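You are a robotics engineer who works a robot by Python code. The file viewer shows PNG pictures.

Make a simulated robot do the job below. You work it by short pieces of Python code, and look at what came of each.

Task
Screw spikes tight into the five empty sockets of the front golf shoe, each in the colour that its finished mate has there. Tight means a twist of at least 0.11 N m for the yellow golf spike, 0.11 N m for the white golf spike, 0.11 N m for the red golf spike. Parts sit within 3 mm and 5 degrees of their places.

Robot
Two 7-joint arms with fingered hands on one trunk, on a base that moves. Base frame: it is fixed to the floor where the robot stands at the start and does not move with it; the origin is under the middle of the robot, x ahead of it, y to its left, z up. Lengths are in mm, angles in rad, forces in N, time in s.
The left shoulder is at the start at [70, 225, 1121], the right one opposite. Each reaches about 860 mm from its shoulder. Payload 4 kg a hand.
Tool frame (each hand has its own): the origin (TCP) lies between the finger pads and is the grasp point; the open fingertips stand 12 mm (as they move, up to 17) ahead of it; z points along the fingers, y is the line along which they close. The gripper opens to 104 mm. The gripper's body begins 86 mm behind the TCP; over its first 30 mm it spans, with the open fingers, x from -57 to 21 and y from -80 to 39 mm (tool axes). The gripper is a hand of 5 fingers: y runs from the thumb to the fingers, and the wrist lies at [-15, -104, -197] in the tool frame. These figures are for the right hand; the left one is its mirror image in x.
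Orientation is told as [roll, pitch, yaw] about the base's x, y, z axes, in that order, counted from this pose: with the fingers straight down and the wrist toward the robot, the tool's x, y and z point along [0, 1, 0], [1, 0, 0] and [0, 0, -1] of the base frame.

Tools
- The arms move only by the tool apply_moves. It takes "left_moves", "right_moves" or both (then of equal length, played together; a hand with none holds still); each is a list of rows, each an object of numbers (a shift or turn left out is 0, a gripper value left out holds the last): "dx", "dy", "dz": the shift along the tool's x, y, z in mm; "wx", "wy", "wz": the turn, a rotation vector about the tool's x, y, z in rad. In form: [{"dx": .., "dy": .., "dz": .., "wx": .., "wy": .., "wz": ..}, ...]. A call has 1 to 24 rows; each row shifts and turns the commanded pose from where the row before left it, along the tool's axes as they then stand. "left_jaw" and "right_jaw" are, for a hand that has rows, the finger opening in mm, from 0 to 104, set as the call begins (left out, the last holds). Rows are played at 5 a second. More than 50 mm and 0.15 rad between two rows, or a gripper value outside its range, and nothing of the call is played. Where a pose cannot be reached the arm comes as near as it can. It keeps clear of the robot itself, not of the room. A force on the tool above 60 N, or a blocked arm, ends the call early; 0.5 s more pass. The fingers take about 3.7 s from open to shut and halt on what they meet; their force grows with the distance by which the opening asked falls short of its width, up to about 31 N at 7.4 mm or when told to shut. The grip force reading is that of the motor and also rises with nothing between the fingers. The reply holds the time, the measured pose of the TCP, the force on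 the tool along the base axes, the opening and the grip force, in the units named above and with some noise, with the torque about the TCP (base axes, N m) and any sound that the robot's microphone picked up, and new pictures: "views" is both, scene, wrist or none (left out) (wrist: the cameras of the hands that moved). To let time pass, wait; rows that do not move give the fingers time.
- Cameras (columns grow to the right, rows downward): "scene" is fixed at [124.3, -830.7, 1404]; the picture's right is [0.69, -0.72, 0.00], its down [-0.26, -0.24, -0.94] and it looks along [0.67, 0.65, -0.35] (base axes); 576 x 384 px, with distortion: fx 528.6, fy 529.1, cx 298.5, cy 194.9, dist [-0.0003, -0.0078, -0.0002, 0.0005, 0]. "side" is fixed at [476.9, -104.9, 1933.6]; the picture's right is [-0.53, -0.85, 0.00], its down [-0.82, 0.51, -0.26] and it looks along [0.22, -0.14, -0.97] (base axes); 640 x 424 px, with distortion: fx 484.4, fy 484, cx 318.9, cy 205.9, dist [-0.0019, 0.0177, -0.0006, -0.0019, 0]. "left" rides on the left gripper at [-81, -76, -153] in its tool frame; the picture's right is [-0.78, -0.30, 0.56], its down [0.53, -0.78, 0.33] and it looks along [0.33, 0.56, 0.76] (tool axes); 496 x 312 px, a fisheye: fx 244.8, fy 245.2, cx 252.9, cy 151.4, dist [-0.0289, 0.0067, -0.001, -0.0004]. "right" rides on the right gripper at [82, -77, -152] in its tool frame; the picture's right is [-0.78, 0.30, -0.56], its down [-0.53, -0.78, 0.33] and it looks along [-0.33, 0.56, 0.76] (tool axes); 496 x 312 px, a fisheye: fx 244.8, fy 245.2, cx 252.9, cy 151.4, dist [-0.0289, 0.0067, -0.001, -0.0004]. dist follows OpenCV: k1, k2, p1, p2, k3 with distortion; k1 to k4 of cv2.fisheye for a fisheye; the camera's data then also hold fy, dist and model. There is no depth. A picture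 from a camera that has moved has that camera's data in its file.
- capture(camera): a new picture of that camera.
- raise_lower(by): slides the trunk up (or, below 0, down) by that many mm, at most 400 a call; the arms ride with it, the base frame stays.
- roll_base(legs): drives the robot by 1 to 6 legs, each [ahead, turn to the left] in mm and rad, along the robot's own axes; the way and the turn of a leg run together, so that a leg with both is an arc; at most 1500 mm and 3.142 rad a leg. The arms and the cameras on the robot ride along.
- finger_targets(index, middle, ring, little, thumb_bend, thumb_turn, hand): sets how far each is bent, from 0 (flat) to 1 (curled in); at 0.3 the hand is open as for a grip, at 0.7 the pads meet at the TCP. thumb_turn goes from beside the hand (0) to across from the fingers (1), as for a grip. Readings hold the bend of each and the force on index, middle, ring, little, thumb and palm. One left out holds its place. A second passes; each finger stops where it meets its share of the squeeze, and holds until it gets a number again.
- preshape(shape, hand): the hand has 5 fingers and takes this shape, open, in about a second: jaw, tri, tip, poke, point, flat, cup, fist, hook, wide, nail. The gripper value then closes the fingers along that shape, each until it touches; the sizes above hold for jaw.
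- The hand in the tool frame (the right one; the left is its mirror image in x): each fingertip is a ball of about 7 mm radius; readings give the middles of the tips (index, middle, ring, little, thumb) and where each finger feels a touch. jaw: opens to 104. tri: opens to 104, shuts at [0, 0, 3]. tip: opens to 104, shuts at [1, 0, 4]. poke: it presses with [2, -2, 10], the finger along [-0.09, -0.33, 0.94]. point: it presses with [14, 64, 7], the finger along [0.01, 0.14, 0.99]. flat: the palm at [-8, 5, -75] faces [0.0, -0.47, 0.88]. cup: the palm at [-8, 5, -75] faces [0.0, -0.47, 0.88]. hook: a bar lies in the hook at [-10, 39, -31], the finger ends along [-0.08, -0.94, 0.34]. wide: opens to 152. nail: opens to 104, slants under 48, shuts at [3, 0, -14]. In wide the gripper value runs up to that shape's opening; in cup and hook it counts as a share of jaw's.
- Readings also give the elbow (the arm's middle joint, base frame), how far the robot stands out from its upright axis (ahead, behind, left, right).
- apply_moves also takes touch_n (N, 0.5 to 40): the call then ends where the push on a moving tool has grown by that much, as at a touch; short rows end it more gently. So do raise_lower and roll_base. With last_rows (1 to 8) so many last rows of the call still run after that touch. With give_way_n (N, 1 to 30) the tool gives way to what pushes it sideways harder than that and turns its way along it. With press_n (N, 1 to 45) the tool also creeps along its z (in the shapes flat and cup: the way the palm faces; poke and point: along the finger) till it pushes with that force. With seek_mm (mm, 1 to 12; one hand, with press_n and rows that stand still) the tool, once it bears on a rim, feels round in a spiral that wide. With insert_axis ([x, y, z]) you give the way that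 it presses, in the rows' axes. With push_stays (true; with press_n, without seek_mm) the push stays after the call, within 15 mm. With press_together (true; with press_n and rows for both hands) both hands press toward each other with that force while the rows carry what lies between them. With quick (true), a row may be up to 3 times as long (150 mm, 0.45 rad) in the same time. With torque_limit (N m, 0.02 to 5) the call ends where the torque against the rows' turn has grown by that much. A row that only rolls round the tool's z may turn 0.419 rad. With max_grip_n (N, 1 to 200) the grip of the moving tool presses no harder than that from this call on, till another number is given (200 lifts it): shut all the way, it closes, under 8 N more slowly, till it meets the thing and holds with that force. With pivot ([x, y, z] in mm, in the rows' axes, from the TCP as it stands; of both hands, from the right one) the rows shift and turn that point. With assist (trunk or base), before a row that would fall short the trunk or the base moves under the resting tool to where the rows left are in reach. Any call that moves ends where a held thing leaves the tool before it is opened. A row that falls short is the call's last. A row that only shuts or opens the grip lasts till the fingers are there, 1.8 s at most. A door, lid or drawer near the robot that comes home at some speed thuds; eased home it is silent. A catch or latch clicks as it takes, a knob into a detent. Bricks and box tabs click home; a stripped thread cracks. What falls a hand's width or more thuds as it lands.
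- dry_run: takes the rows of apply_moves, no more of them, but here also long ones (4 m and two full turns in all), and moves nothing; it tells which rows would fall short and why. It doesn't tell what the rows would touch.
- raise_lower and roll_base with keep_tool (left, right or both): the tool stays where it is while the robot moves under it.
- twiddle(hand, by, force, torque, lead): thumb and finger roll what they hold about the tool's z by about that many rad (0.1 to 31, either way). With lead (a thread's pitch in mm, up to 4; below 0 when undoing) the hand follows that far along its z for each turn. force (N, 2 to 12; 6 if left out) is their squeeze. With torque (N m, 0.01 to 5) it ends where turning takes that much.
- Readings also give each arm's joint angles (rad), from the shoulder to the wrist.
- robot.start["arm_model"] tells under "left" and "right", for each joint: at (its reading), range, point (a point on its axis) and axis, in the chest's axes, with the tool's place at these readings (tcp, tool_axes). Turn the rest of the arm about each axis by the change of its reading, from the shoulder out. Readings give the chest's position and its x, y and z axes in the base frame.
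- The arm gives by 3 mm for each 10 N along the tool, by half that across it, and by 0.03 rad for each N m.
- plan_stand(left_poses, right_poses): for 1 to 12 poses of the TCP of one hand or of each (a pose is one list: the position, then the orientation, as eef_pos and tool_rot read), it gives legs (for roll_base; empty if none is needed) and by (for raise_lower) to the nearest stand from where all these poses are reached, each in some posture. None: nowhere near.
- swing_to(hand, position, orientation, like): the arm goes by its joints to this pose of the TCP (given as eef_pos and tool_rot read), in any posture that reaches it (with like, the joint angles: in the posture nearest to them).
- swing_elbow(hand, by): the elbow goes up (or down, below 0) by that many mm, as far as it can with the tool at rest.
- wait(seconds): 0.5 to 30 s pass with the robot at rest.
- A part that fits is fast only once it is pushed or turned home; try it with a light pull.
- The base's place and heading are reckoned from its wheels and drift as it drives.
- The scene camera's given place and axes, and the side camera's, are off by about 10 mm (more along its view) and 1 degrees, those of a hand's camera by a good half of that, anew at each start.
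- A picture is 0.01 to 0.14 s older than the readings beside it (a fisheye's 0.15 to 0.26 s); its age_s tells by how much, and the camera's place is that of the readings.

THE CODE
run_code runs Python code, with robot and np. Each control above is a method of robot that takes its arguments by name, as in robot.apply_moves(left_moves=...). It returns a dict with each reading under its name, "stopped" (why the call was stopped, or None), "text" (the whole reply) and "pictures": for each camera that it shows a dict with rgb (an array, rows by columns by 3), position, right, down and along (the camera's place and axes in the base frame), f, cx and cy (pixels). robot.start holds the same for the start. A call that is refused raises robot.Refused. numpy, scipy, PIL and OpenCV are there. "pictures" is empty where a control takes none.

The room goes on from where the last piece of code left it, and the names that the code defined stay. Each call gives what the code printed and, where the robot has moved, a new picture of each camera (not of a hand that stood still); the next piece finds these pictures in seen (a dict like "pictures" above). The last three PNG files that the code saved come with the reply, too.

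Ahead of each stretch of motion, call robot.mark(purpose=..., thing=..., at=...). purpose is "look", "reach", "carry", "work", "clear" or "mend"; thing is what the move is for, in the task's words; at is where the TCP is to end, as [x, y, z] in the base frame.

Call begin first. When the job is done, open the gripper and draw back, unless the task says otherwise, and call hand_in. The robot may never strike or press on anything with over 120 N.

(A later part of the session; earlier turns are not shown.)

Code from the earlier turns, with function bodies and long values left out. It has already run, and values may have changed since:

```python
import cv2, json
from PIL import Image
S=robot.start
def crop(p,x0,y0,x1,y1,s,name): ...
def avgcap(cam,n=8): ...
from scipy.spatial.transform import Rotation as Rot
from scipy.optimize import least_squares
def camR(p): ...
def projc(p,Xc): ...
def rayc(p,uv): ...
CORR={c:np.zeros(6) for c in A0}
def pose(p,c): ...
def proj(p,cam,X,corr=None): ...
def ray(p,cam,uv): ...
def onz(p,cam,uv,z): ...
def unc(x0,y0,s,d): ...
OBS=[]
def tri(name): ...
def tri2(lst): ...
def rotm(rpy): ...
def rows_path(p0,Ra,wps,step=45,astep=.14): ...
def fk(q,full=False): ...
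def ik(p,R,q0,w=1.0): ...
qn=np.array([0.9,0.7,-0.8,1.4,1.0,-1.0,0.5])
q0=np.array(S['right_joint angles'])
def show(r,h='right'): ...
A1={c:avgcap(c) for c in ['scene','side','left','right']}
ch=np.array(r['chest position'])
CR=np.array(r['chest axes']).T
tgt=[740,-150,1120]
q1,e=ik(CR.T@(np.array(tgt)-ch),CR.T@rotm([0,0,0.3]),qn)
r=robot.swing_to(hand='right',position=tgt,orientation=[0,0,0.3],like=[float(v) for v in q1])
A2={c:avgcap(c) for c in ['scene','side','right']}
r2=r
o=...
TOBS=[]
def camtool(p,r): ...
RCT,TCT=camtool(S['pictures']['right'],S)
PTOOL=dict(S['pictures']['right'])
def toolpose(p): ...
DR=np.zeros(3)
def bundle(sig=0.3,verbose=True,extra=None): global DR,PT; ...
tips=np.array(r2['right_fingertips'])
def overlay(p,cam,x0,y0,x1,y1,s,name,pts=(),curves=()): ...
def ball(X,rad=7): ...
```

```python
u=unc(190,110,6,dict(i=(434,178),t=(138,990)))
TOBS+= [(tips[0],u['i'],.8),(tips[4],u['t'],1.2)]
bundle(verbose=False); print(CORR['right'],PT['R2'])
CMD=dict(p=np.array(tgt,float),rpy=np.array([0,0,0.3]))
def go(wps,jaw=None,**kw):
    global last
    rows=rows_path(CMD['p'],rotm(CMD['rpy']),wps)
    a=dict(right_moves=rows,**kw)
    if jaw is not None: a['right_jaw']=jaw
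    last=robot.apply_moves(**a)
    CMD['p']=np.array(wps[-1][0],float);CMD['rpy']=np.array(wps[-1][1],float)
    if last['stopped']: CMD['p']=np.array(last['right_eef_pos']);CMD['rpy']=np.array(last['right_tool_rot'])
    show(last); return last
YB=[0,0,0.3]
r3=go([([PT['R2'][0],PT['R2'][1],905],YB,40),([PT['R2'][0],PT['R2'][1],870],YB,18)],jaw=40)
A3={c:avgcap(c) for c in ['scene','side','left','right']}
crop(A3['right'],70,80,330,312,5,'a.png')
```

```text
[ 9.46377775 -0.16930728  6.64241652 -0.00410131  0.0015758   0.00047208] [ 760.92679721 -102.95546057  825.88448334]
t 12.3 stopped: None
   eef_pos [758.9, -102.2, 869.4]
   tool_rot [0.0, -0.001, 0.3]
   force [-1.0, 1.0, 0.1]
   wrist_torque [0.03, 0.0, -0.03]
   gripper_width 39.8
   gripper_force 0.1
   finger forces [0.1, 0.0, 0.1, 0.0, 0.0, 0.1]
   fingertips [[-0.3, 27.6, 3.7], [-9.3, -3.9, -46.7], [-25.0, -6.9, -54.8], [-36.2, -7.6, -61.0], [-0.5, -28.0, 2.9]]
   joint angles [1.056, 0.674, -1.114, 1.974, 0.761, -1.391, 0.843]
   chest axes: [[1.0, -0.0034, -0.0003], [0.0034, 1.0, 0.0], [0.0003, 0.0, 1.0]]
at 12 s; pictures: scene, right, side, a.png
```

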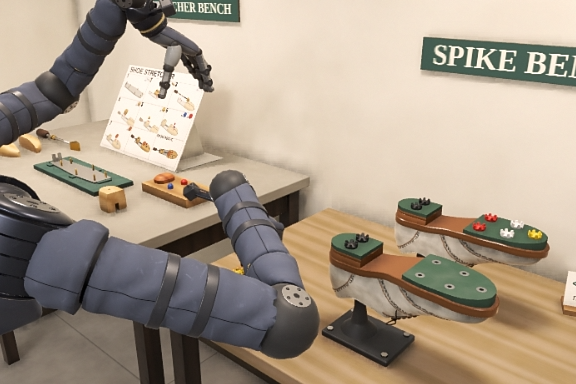

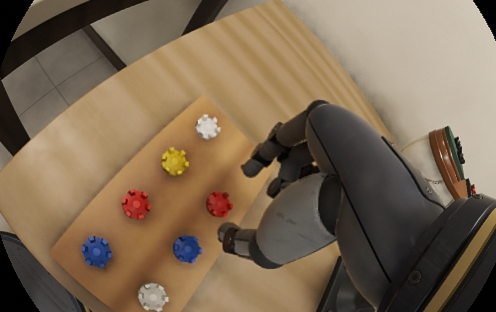

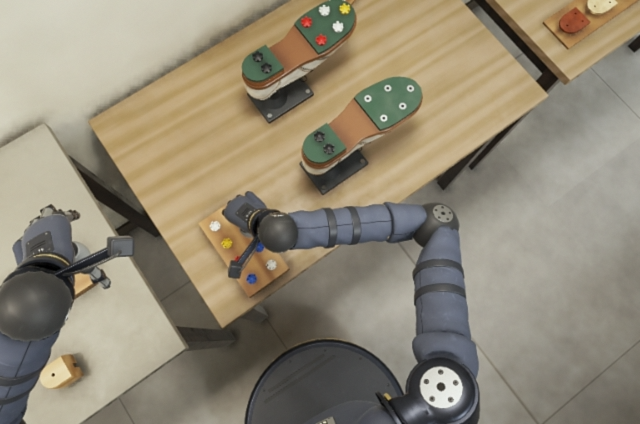

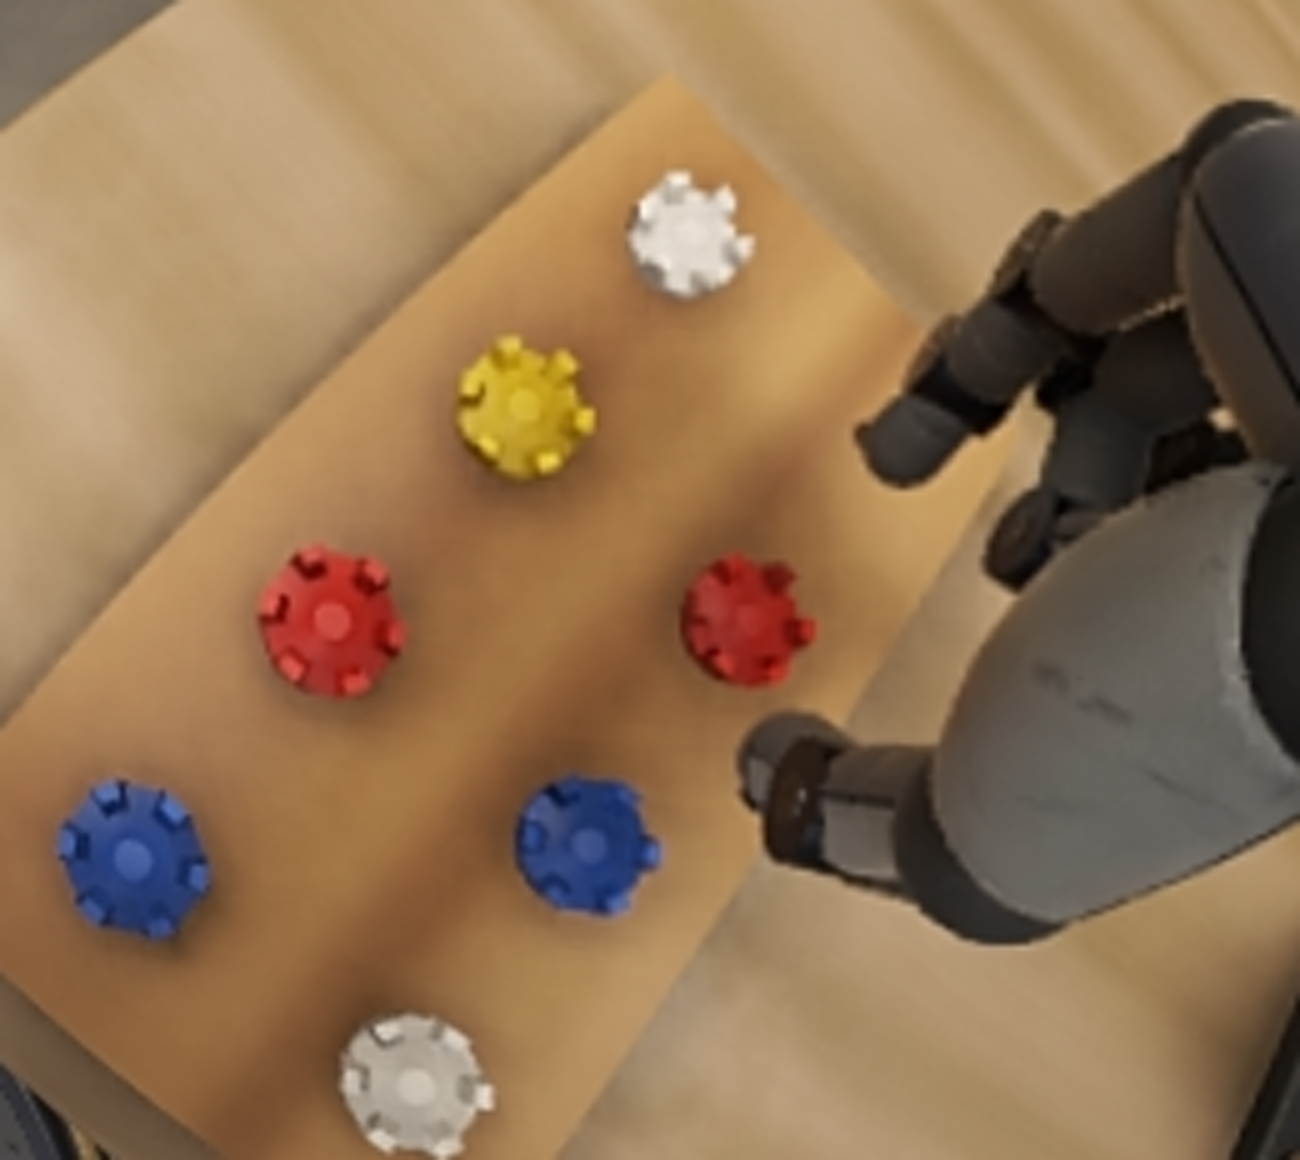

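```python
o=unc(70,80,5,dict(R2=(745,621),B2=(585,845),Y=(524,408),W1=(688,236),R1=(332,621),B1=(133,859),W2=(415,1085),c1=(672,70)))
OBS.append(('right',A3['right'],o))
tips=np.array(r3['right_fingertips'])
u=unc(70,80,5,dict(i=(904,447),t=(790,760)))
TOBS+= [(tips[0],u['i'],.8),(tips[4],u['t'],1.2)]
bundle()
print(toolpose(A3['right'])[1])
th=np.linspace(0,2*np.pi,40);circ=np.c_[np.cos(th),np.sin(th),0*th]
overlay(A3['right'],'right',160,140,280,275,8,'a.png',curves=[ball(tips[0]),ball(tips[4])]+[proj(A3['right'],'right',PT[k]+[0,0,-4.4]+12*circ) for k in('R2','B2','Y')])
crop(A3['left'],370,100,496,260,7,'b.png')
legs=unc(70,80,5,dict(enumerate([(314,555),(375,573),(394,635),(355,685),(291,667),(271,603)])))
L=onz(A3['right'],'right',list(legs.values()),PT['R1'][2]+5);L-=L.mean(0);print(np.hypot(L[:,0],L[:,1]),np.degrees(np.arctan2(L[:,1],L[:,0])))
for k,m in (('B2',(593,843.7)),('R2',(754,620)),('Y',(528,403.8))):
    for dz in (3,5,7): print(k,dz,(onz(A3['right'],'right',unc(70,80,5,{0:m})[0],PT[k][2]+dz)[0]-PT[k]).round(2))
```

```text
rms 0.5562909292170708 drift [-4.0333  0.2628  0.0002]
scene [-3.0966  5.4023  5.3276 -0.0113  0.0051 -0.0103] [2.618  2.7723 1.9276 0.0024 0.0025 0.0024]
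side [ 4.0849  2.1252 14.0793  0.0012  0.0087 -0.0019] [3.0376 2.9024 1.8778 0.0028 0.0028 0.0026]
left [ 0.97    4.7955 -3.7401 -0.0077 -0.0091  0.0077] [1.9351 2.0136 2.1691 0.0032 0.004  0.0033]
right [ 9.2997  0.2664  5.7293 -0.0021  0.003   0.0025] [0.4901 0.621  1.5177 0.0023 0.0016 0.0022]
B1 [658.6 -56.3 829.2] [1.  0.7 1.6]
B2 [ 711.9 -106.3  829.3] [1.  0.7 1.6]
H [811.3 -99.1 825.1] [1.1 0.7 1.7]
R1 [708.3 -52.8 829.3] [1.  0.7 1.7]
R2 [ 761.5 -102.7  829.2] [1.1 0.7 1.6]
W1 [807.9 -45.6 829.4] [1.1 0.7 1.7]
W2 [ 662.4 -109.9  829.6] [1.  0.7 1.6]
Y [758.2 -49.2 829.4] [1.1 0.7 1.7]
sRf [ 832.7 -464.5  985. ] [1.4 1.1 1.7]
sRn [ 777. -468.  985.] [1.3 1.  1.7]
sWf [ 830.7 -514.6  985. ] [1.5 1.1 1.7]
sWn [ 779.3 -517.8  984.9] [1.5 1.2 1.7]
sY [ 804.7 -555.8  984.9] [1.6 1.2 1.7]
[ 760.35602608 -103.35784617  869.07959092]
[10.19207403 10.13452237  9.84530933 10.32273764 10.10424338 10.02465583] [  62.5287139     3.30454957  -56.09118807 -116.64866491 -176.88169082  123.90911043]
B2 3 [0.83 0.11 3.  ]
B2 5 [0.4  0.65 5.  ]
B2 7 [-0.03  1.19  7.  ]
R2 3 [ 0.41 -0.31  3.  ]
R2 5 [-0.54  0.2   5.  ]
R2 7 [-1.49  0.7   7.  ]
Y 3 [ 0.47 -0.02  3.  ]
Y 5 [-0.45 -0.09  5.  ]
Y 7 [-1.37 -0.15  7.  ]
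at 12 s; pictures: a.png, b.png
```

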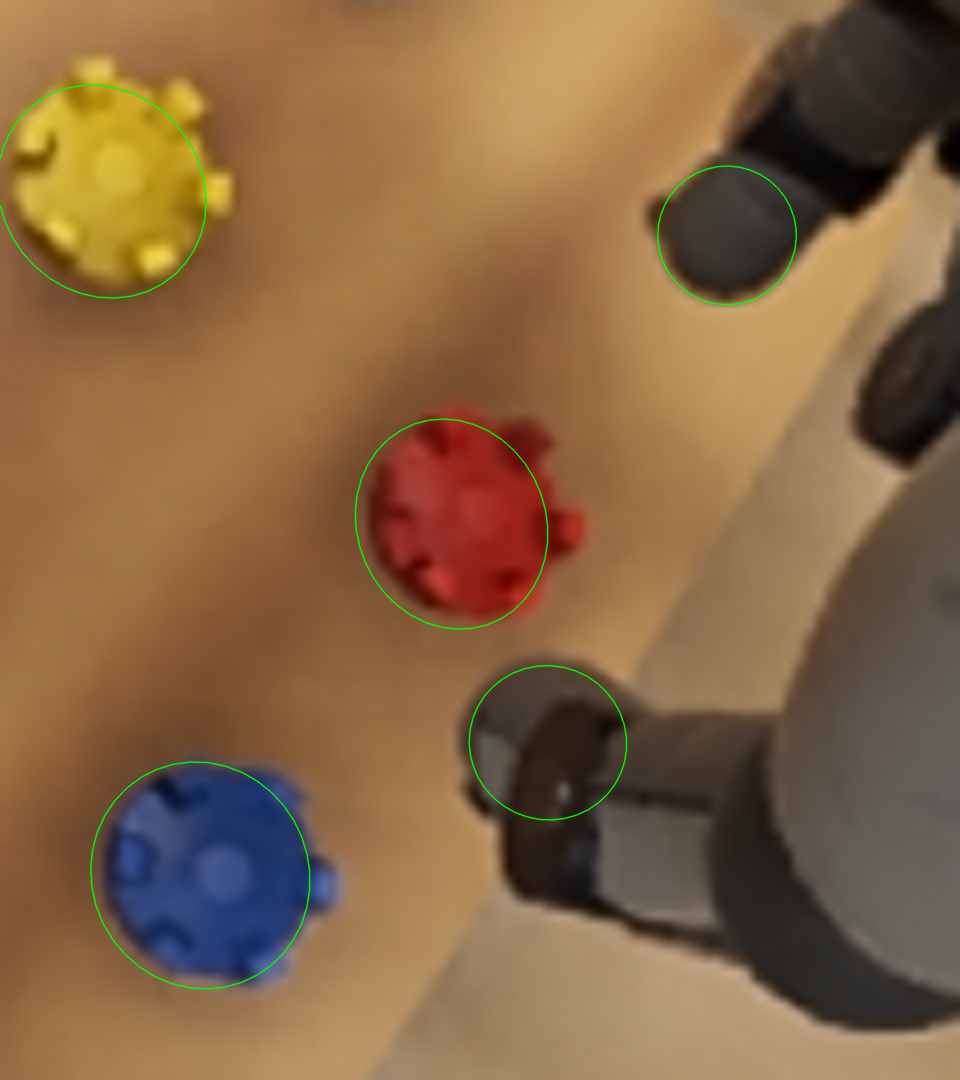

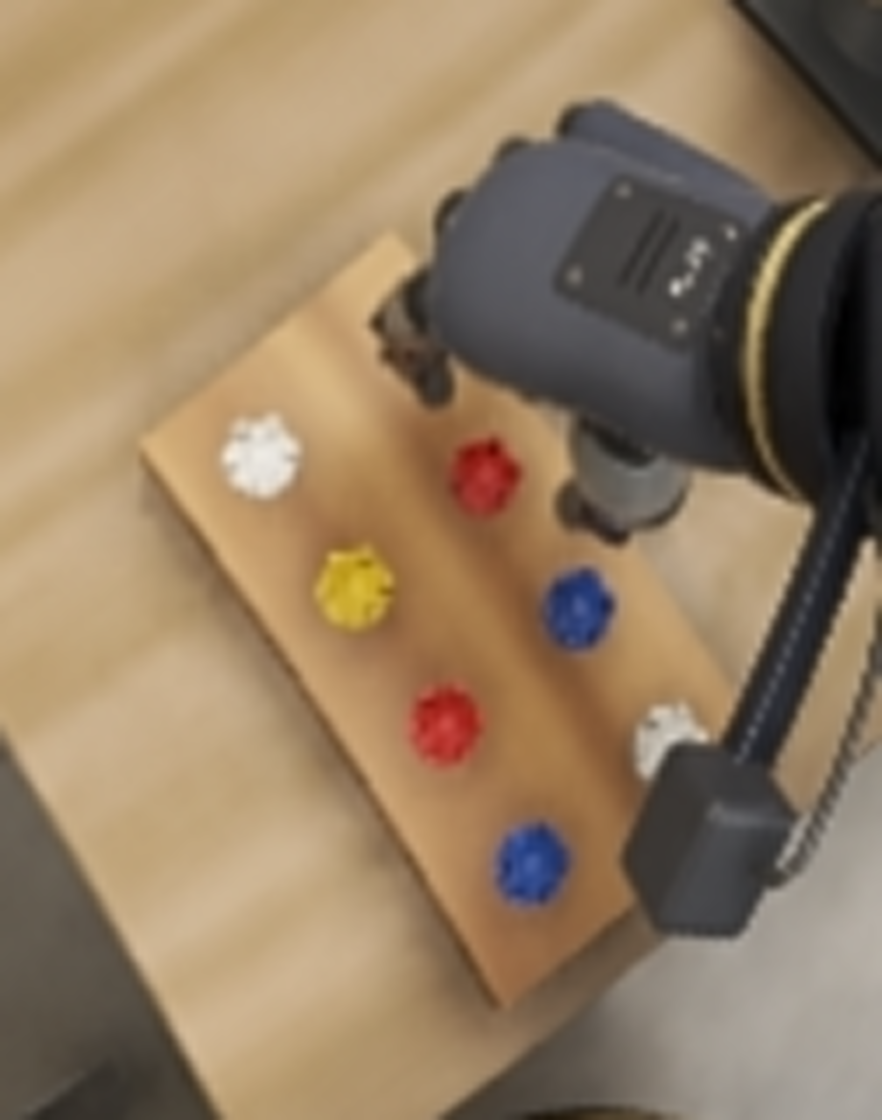

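```python
YB=[0,0,0.58]
r4=go([([761.8,-102.6,841],YB,8)],jaw=32)
A4={c:avgcap(c) for c in ['left','right']}
print(toolpose(A4['right'])[1])
tips=np.array(r4['right_fingertips'])
overlay(A4['right'],'right',100,80,330,312,5,'a.png',pts=[proj(A4['right'],'right',PT[k]) for k in('R2','B2','Y','W1','R1','B1','H')],curves=[ball(tips[0]),ball(tips[4])])
crop(A4['left'],370,100,496,260,7,'b.png')
```

```text
t 13.7 stopped: None
   eef_pos [760.1, -104.1, 842.2]
   tool_rot [0.001, -0.005, 0.576]
   force [0.2, 0.2, 0.6]
   wrist_torque [-0.01, -0.01, 0.03]
   gripper_width 33.3
   gripper_force 0.1
   finger forces [0.1, 0.0, 0.1, 0.0, 0.0, 0.0]
   fingertips [[0.0, 22.5, 4.0], [-9.3, -3.9, -46.7], [-25.0, -6.9, -54.8], [-36.2, -7.6, -61.0], [-0.3, -23.7, 3.1]]
   joint angles [1.016, 0.726, -1.129, 1.913, 0.892, -1.173, 0.517]
   chest axes: [[1.0, -0.0034, -0.0002], [0.0034, 1.0, -0.0001], [0.0002, 0.0001, 1.0]]
[ 760.16774496 -104.77199937  841.50601401]
at 14 s; pictures: scene, right, side, a.png, b.png
```

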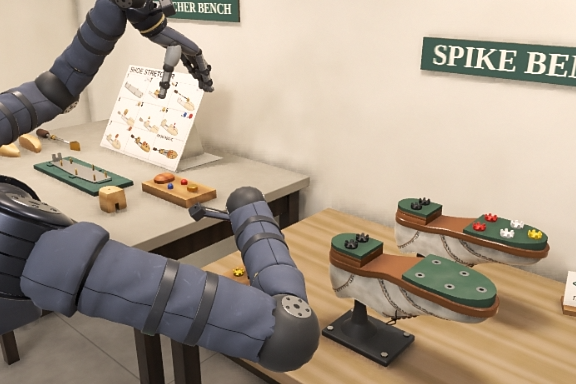

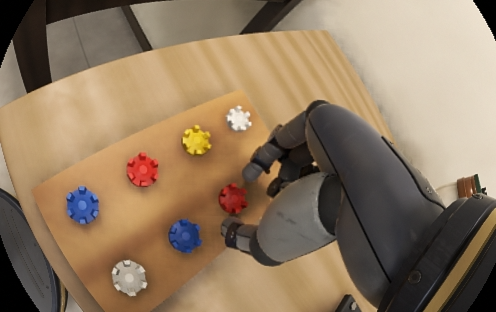

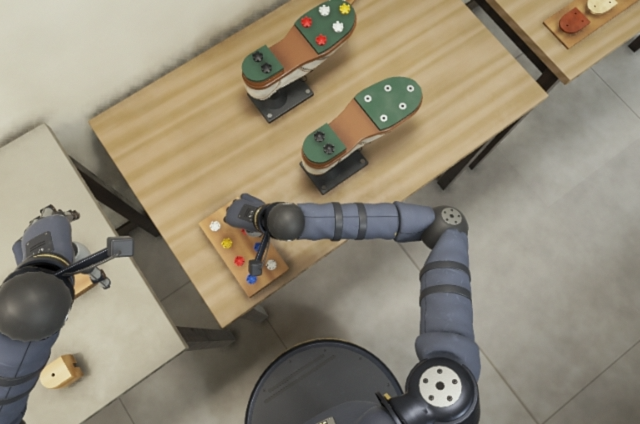

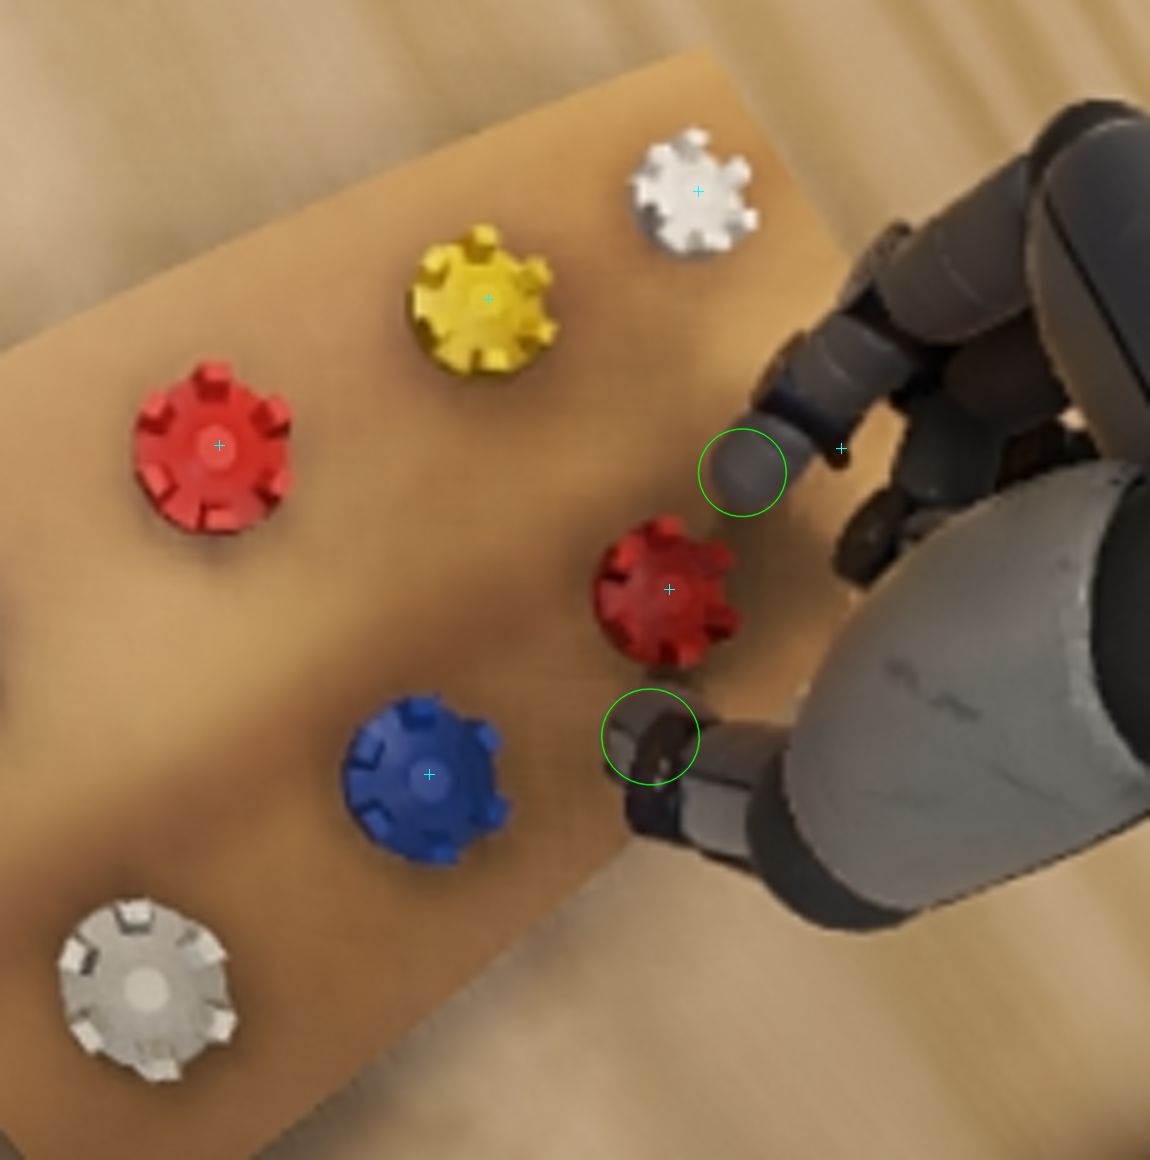

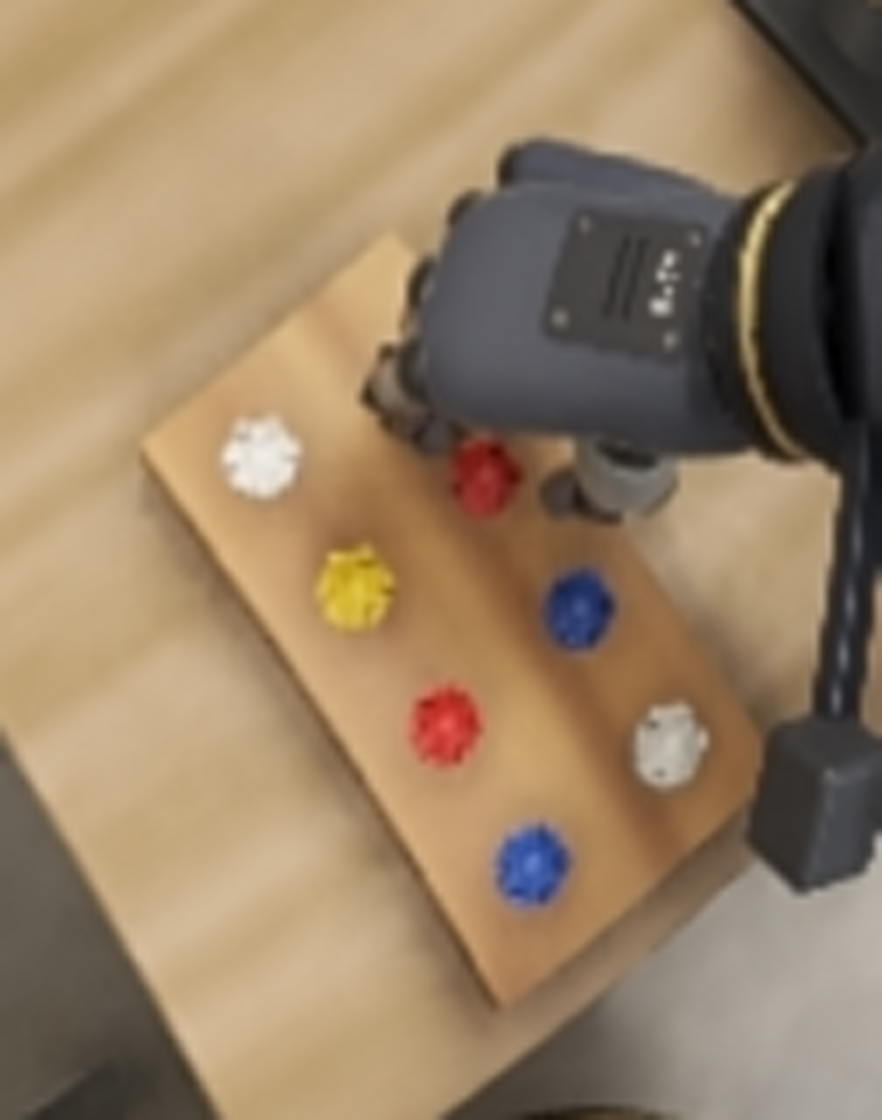

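```python
o=unc(100,80,5,dict(R2=(664,594),B2=(424,779),Y=(482,304),W1=(693,194),R1=(214,451),W2=(146,988),c1=(706,45)))
OBS.append(('right',A4['right'],o))
u=unc(100,80,5,dict(i=(749,470),t=(655,729)))
TOBS+= [(tips[0],u['i'],.8),(tips[4],u['t'],1.2)]
bundle()
Rt,pt=toolpose(A4['right'])
print('R2 in tool',Rt.T@(PT['R2']-pt), Rt.T@(onz(A4['right'],'right',o['R2'],PT['R2'][2])[0]-pt))
# the left camera's check
uL=unc(370,100,7,dict(i=(437,437),t=(559,497),R2=(485,477)))
for k,j in (('i',0),('t',4)):
    X=pt+Rt@tips[j]; print(k,X.round(1),onz(A4['left'],'left',uL[k],X[2]).round(1))
print(onz(A4['left'],'left',uL['R2'],PT['R2'][2]))
ps=[toolpose(robot.capture(camera='right')['pictures']['right'])[1] for _ in range(8)];print(np.mean(ps,0),np.std(ps,0))
```

```text
rms 0.5682328254632085 drift [-3.8328  0.507   0.0001]
scene [-2.4877  5.6468  4.818  -0.012   0.0044 -0.0107] [2.5791 2.775  1.8307 0.0024 0.0025 0.0023]
side [ 3.957   2.1276 14.3162  0.0009  0.0093 -0.0027] [3.0312 2.8609 1.7422 0.0027 0.0028 0.0025]
left [ 1.1639  5.0732 -3.4624 -0.0087 -0.0082  0.0072] [1.891  2.0194 2.0817 0.0032 0.0039 0.0033]
right [ 9.0011  0.4575  6.0778 -0.0028  0.003   0.0016] [0.4262 0.5817 1.3705 0.0022 0.0014 0.0022]
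B1 [657.9 -56.7 828.3] [0.9 0.6 1.4]
B2 [ 711.4 -106.7  828.3] [0.9 0.5 1.4]
H [810.8 -99.4 824.1] [1.  0.6 1.5]
R1 [707.7 -53.2 828.3] [0.9 0.5 1.4]
R2 [ 761.  -103.   828.2] [1.  0.5 1.4]
W1 [807.4 -45.8 828.4] [1.1 0.5 1.4]
W2 [ 661.8 -110.5  828.6] [0.9 0.5 1.4]
Y [757.6 -49.5 828.4] [1.  0.5 1.4]
sRf [ 832.5 -464.9  984.3] [1.3 0.9 1.6]
sRn [ 776.8 -468.4  984.4] [1.3 0.9 1.6]
sWf [ 830.6 -515.   984.3] [1.4 1.  1.6]
sWn [ 779.1 -518.2  984.2] [1.4 1.  1.6]
sY [ 804.6 -556.2  984.3] [1.5 1.1 1.6]
R2 in tool [ 1.03174747  1.55876639 13.26341664] [ 1.28461607  1.06455471 13.26063911]
i [779.  -92.5 837.6] [[777.  -96.8 837.6]]
t [ 740.5 -118.   838.3] [[ 739.8 -119.3  838.3]]
[[ 759.82190091 -105.35254351  828.2482328 ]]
[ 760.16774496 -104.77199937  841.50601401] [0. 0. 0.]
at 14 s; pictures: none, as the robot has not moved
```

```python
def here():
    p=robot.capture(camera='right')['pictures']['right']; return toolpose(p)
rows=[dict(dx=1.1,dy=1.7,dz=3.0)]+[dict(dz=0.7)]*9
r=robot.apply_moves(right_moves=rows,touch_n=1.5); show(r); print(r['text'][:300])
Rt,pt=here(); print(pt, Rt.T@(PT['R2']-pt))
A5={c:avgcap(c) for c in ['right']}
tips=np.array(r['right_fingertips'])
overlay(A5['right'],'right',100,80,330,312,5,'a.png',pts=[proj(A5['right'],'right',PT[k]) for k in('R2','B2','Y','W1','R1','B1','H')],curves=[ball(tips[0]),ball(tips[4])])
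```

```text
t 16.2 stopped: stopped in row 10 (right hand): the force on the tool changed by as much as was asked; the commanded pose now lies on the row's line, as far along as the tool got
   eef_pos [762.1, -100.0, 835.4]
   tool_rot [0.001, -0.005, 0.576]
   force [0.3, -0.8, 2.5]
   wrist_torque [0.0, 0.05, 0.02]
   gripper_width 30.9
   gripper_force 0.0
   finger forces [0.0, 0.0, 0.0, 0.0, 2.0, 0.1]
   fingertips [[0.0, 22.5, 4.0], [-9.3, -3.9, -46.7], [-25.0, -6.9, -54.8], [-36.2, -7.6, -61.0], [-0.3, -23.7, 3.1]]
   joint angles [1.025, 0.719, -1.162, 1.895, 0.883, -1.147, 0.529]
   stopped in row 10 (right hand): the force on the tool changed by as much as was asked; the commanded pose now lies on the row's line, as far along as the tool got
clock: 16.2
left_eef_pos: [768.1, 115.7, 1193.2]
left_tool_rot: [0.001, 0.0, -0.004]
left_force: [0.1, 0.6, 0.1]
left_wrist_torque: [0.01, 0.01, -0.01]
left_gripper_width: 103.8
left_gripper_force: 0.1
left_shape: jaw
left_bend: [0.3, 0.3, 0.3, 0.3, 0.3, 0.97]
left_finger forces: [0.0, 0.1, 0.0, 0.0
[ 761.65135027 -101.51345795  834.34708675] [-0.9053674  -1.42528794  6.09422624]
at 16 s; pictures: scene, right, side, a.png
```

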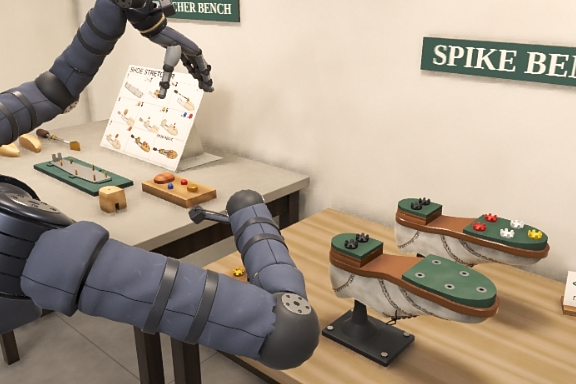

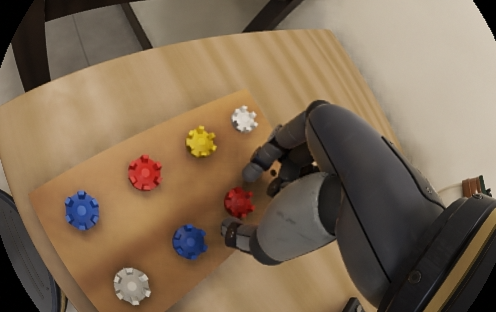

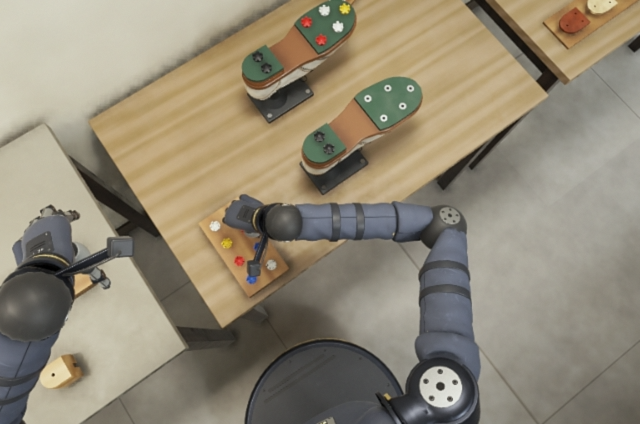

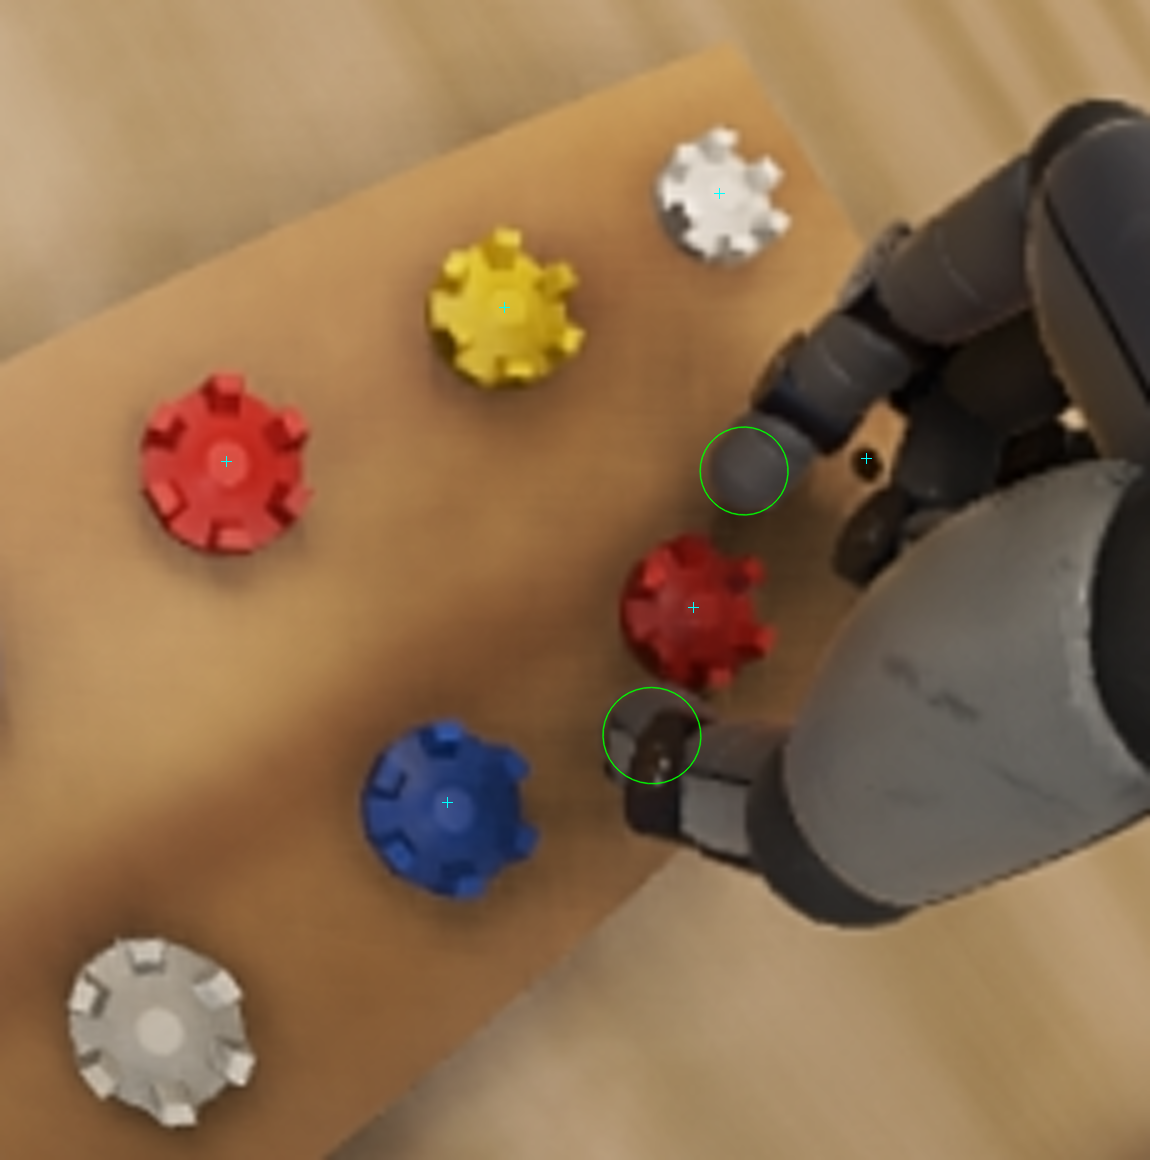

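```python
r=robot.apply_moves(right_moves=[dict(dx=-0.9,dy=-1.3,dz=-0.9),{},{},{}],right_jaw=0,max_grip_n=12); show(r)
print([l for l in r['text'].split('\n') if l.startswith('right') or 'sound' in l])
Rt,pt=here(); print(pt, Rt.T@(PT['R2']-pt))
A6={c:avgcap(c) for c in ['right']}
tips=np.array(r['right_fingertips'])
overlay(A6['right'],'right',180,140,300,260,8,'a.png',pts=[proj(A6['right'],'right',PT[k]) for k in('R2','B2','Y','W1','R1','B1','H')],curves=[ball(tips[0]),ball(tips[4])])
```

```text
t 17.4 stopped: None
   eef_pos [761.7, -103.5, 834.3]
   tool_rot [0.001, -0.005, 0.576]
   force [0.2, -0.4, 0.2]
   wrist_torque [-0.01, 0.04, 0.01]
   gripper_width 17.6
   gripper_force 12.4
   finger forces [10.8, 0.0, 0.0, 0.0, 10.8, 0.1]
   fingertips [[-0.1, 15.8, 3.8], [-9.1, -4.6, -50.8], [-25.4, -7.2, -57.4], [-35.3, -7.6, -63.2], [0.0, -16.4, 4.2]]
   joint angles [1.025, 0.726, -1.161, 1.899, 0.885, -1.147, 0.527]
   chest axes: [[1.0, -0.0034, -0.0001], [0.0034, 1.0, 0.0], [0.0001, 0.0, 1.0]]
['right_eef_pos: [761.7, -103.5, 834.3]', 'right_tool_rot: [0.001, -0.005, 0.576]', 'right_force: [0.2, -0.4, 0.2]', 'right_mean force: [-0.12, -0.12, 0.36]', 'right_wrist_torque: [-0.01, 0.04, 0.01]', 'right_gripper_width: 17.6', 'right_gripper_force: 12.4', 'right_shape: tip', 'right_bend: [0.62, 0.95, 0.97, 0.98, 0.63, 1.0]', 'right_finger forces: [10.8, 0.0, 0.0, 0.0, 10.8, 0.1]', 'right_fingertips: [[-0.1, 15.8, 3.8], [-9.1, -4.6, -50.8], [-25.4, -7.2, -57.4], [-35.3, -7.6, -63.2], [0.0, -16.4, 4.2]]', 'right_touch: [[0.8, 12.4, 4.4], -, -, -, [0.1, -10.9, 2.3]]', 'right_joint angles: [1.025, 0.726, -1.161, 1.899, 0.885, -1.147, 0.527]', 'right_elbow: [513.1, -432.2, 993.7]', "right joints allow a turn about the tool's z of: [2.443, -3.316]"]
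[ 761.72152884 -102.68453188  833.84118902] [ 0.10455282 -0.83976865  5.59009625]
at 17 s; pictures: scene, right, side, a.png
```

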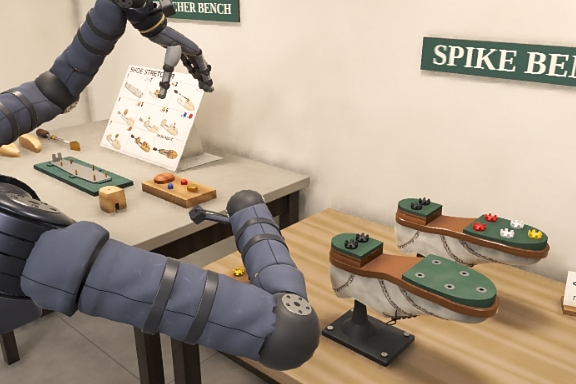

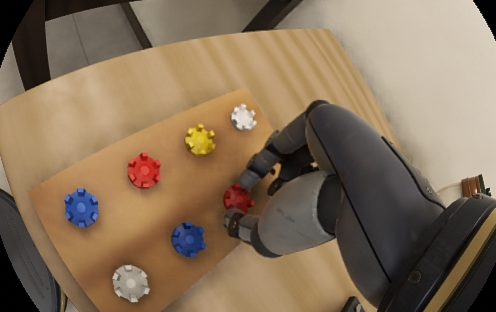

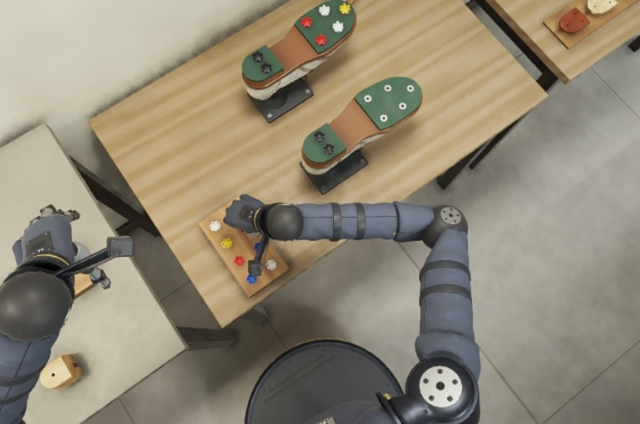

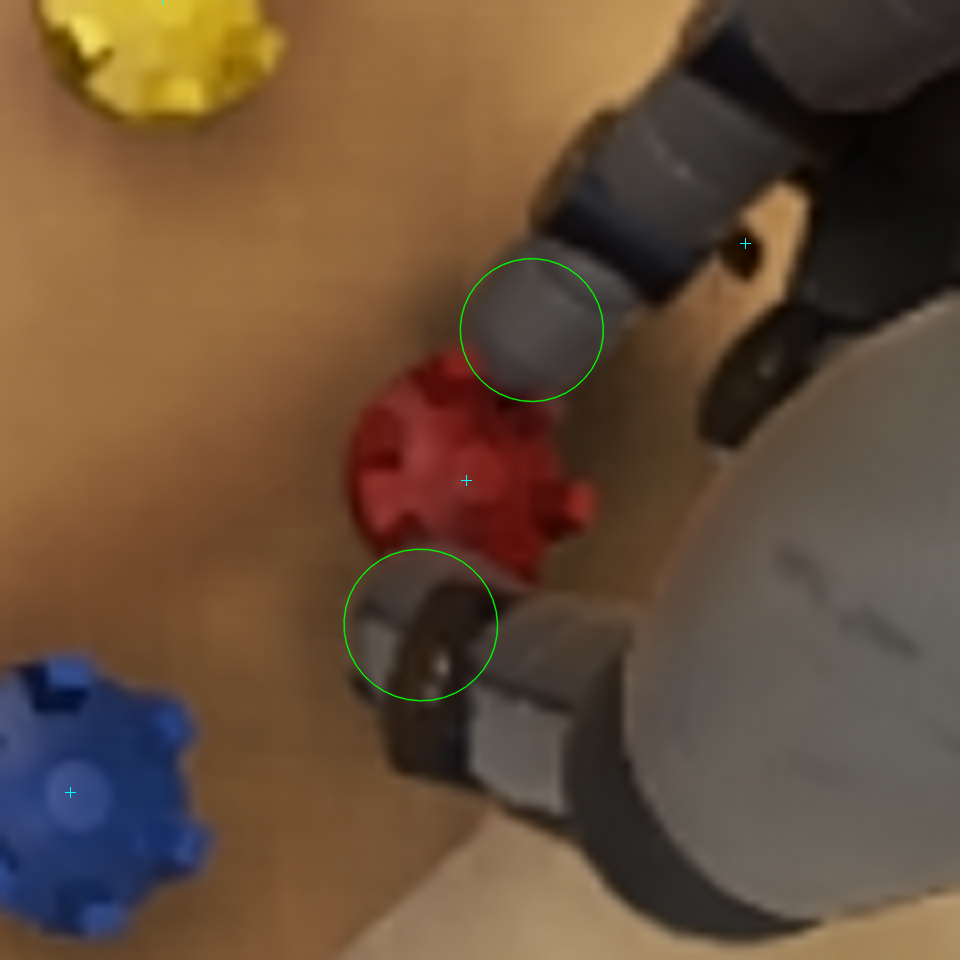

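```python
from scipy.interpolate import BSpline
def curve(ctrl,yaw0,yaw1,n,y_from=0.08,y_to=0.92):
    ctrl=np.array(ctrl,float);k=min(3,len(ctrl)-1)
    kn=np.r_[[0]*k,np.linspace(0,1,len(ctrl)-k+1),[1]*k]
    Pc=BSpline(kn,ctrl,k)(np.linspace(0,1,600)); s=np.r_[0,np.cumsum(np.linalg.norm(np.diff(Pc,axis=0),axis=1))]
    v=np.sin(np.pi*(np.arange(n)+.5)/n)**0.8; f=np.cumsum(v)/v.sum()
    pts=np.c_[[np.interp(f*s[-1],s,Pc[:,i]) for i in range(3)]].T
    yy=yaw0+(yaw1-yaw0)*np.clip((f-y_from)/(y_to-y_from),0,1)
    return [(p,[0,0,y],50) for p,y in zip(pts,yy)]
def show(r,h='right'):
    print('t',r['clock'],'stopped:',r['stopped'])
    skip=('left','clock','trunk','robot x','stands','chest','right_shape','right_bend','right_elbow','right joints')
    for l in r['text'].split('\n'):
        if not l.startswith(skip): print('  ',l)
YS=0.25
def carry(src,dst,zend=1018):
    a=np.array(src,float);b=np.array(dst,float)
    ctrl=[a,a+[0,0,40],a+[0,0,90],[a[0]*.85+b[0]*.15,a[1]-30,1020],[a[0]*.55+b[0]*.45,-240,1056],[b[0]*.9+a[0]*.1,b[1]+70,1056],[b[0],b[1],1050],[b[0],b[1],zend]]
    return curve(ctrl,0.58,YS,19)
CMD['p']=np.array([761.9,-102.5,834.3]);CMD['rpy']=np.array([0.001,-0.003,0.577])
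w=carry(CMD['p'],PT['sRf'])
print(np.array([x[0] for x in w]).round(0))
d=robot.dry_run(right_moves=rows_path(CMD['p'],rotm(CMD['rpy']),w));print(d['text'])
if 'short' not in d['text']:
    robot.mark(purpose='carry',thing='red golf spike',at=[832.5,-465,998])
    r7=go(w)
    A7={c:avgcap(c) for c in ['right','scene']}
    print(toolpose(A7['right'])[1])
    tips=np.array(r7['right_fingertips'])
    overlay(A7['right'],'right',130,130,310,300,6,'a.png',pts=[proj(A7['right'],'right',PT[k]) for k in('sRf','sRn','sWf','sWn','sY')])
    crop(A7['scene'],380,190,520,320,8,'b.png')
```

```text
[[ 762. -103.  840.]
 [ 762. -103.  854.]
 [ 762. -103.  874.]
 [ 762. -104.  899.]
 [ 764. -108.  929.]
 [ 767. -116.  963.]
 [ 771. -133.  996.]
 [ 778. -162. 1023.]
 [ 785. -198. 1039.]
 [ 793. -238. 1049.]
 [ 802. -278. 1053.]
 [ 809. -317. 1055.]
 [ 816. -354. 1055.]
 [ 822. -388. 1054.]
 [ 827. -418. 1053.]
 [ 830. -443. 1047.]
 [ 832. -459. 1036.]
 [ 832. -464. 1024.]
 [ 833. -465. 1018.]]
every row is in reach
right fingertips at the last pose, as now bent (base frame): [[849.0, -460.0, 1016.0], [832.0, -473.0, 1070.0], [833.0, -489.0, 1078.0], [835.0, -500.0, 1084.0], [818.0, -468.0, 1017.0]]
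t 21.7 stopped: None
   right_eef_pos: [832.2, -462.6, 1020.1]
   right_tool_rot: [-0.001, 0.001, 0.251]
   right_force: [-0.1, -0.1, -0.6]
   right_wrist_torque: [-0.02, 0.02, 0.0]
   right_gripper_width: 17.5
   right_gripper_force: 12.0
   right_finger forces: [11.7, 0.1, 0.1, 0.1, 11.7, 0.0]
   right_fingertips: [[1.2, 16.0, 4.4], [-7.8, -1.8, -58.6], [-25.5, -4.0, -64.6], [-37.1, -6.2, -70.4], [1.1, -17.1, 2.3]]
   right_touch: [[1.8, 11.7, 4.7], -, -, -, [0.8, -10.8, 3.4]]
   right_joint angles: [1.299, 1.089, -0.827, 1.304, 1.384, -1.372, -0.138]
[ 831.86857081 -462.12697021 1019.16028915]
at 22 s; pictures: scene, right, side, a.png, b.png
```

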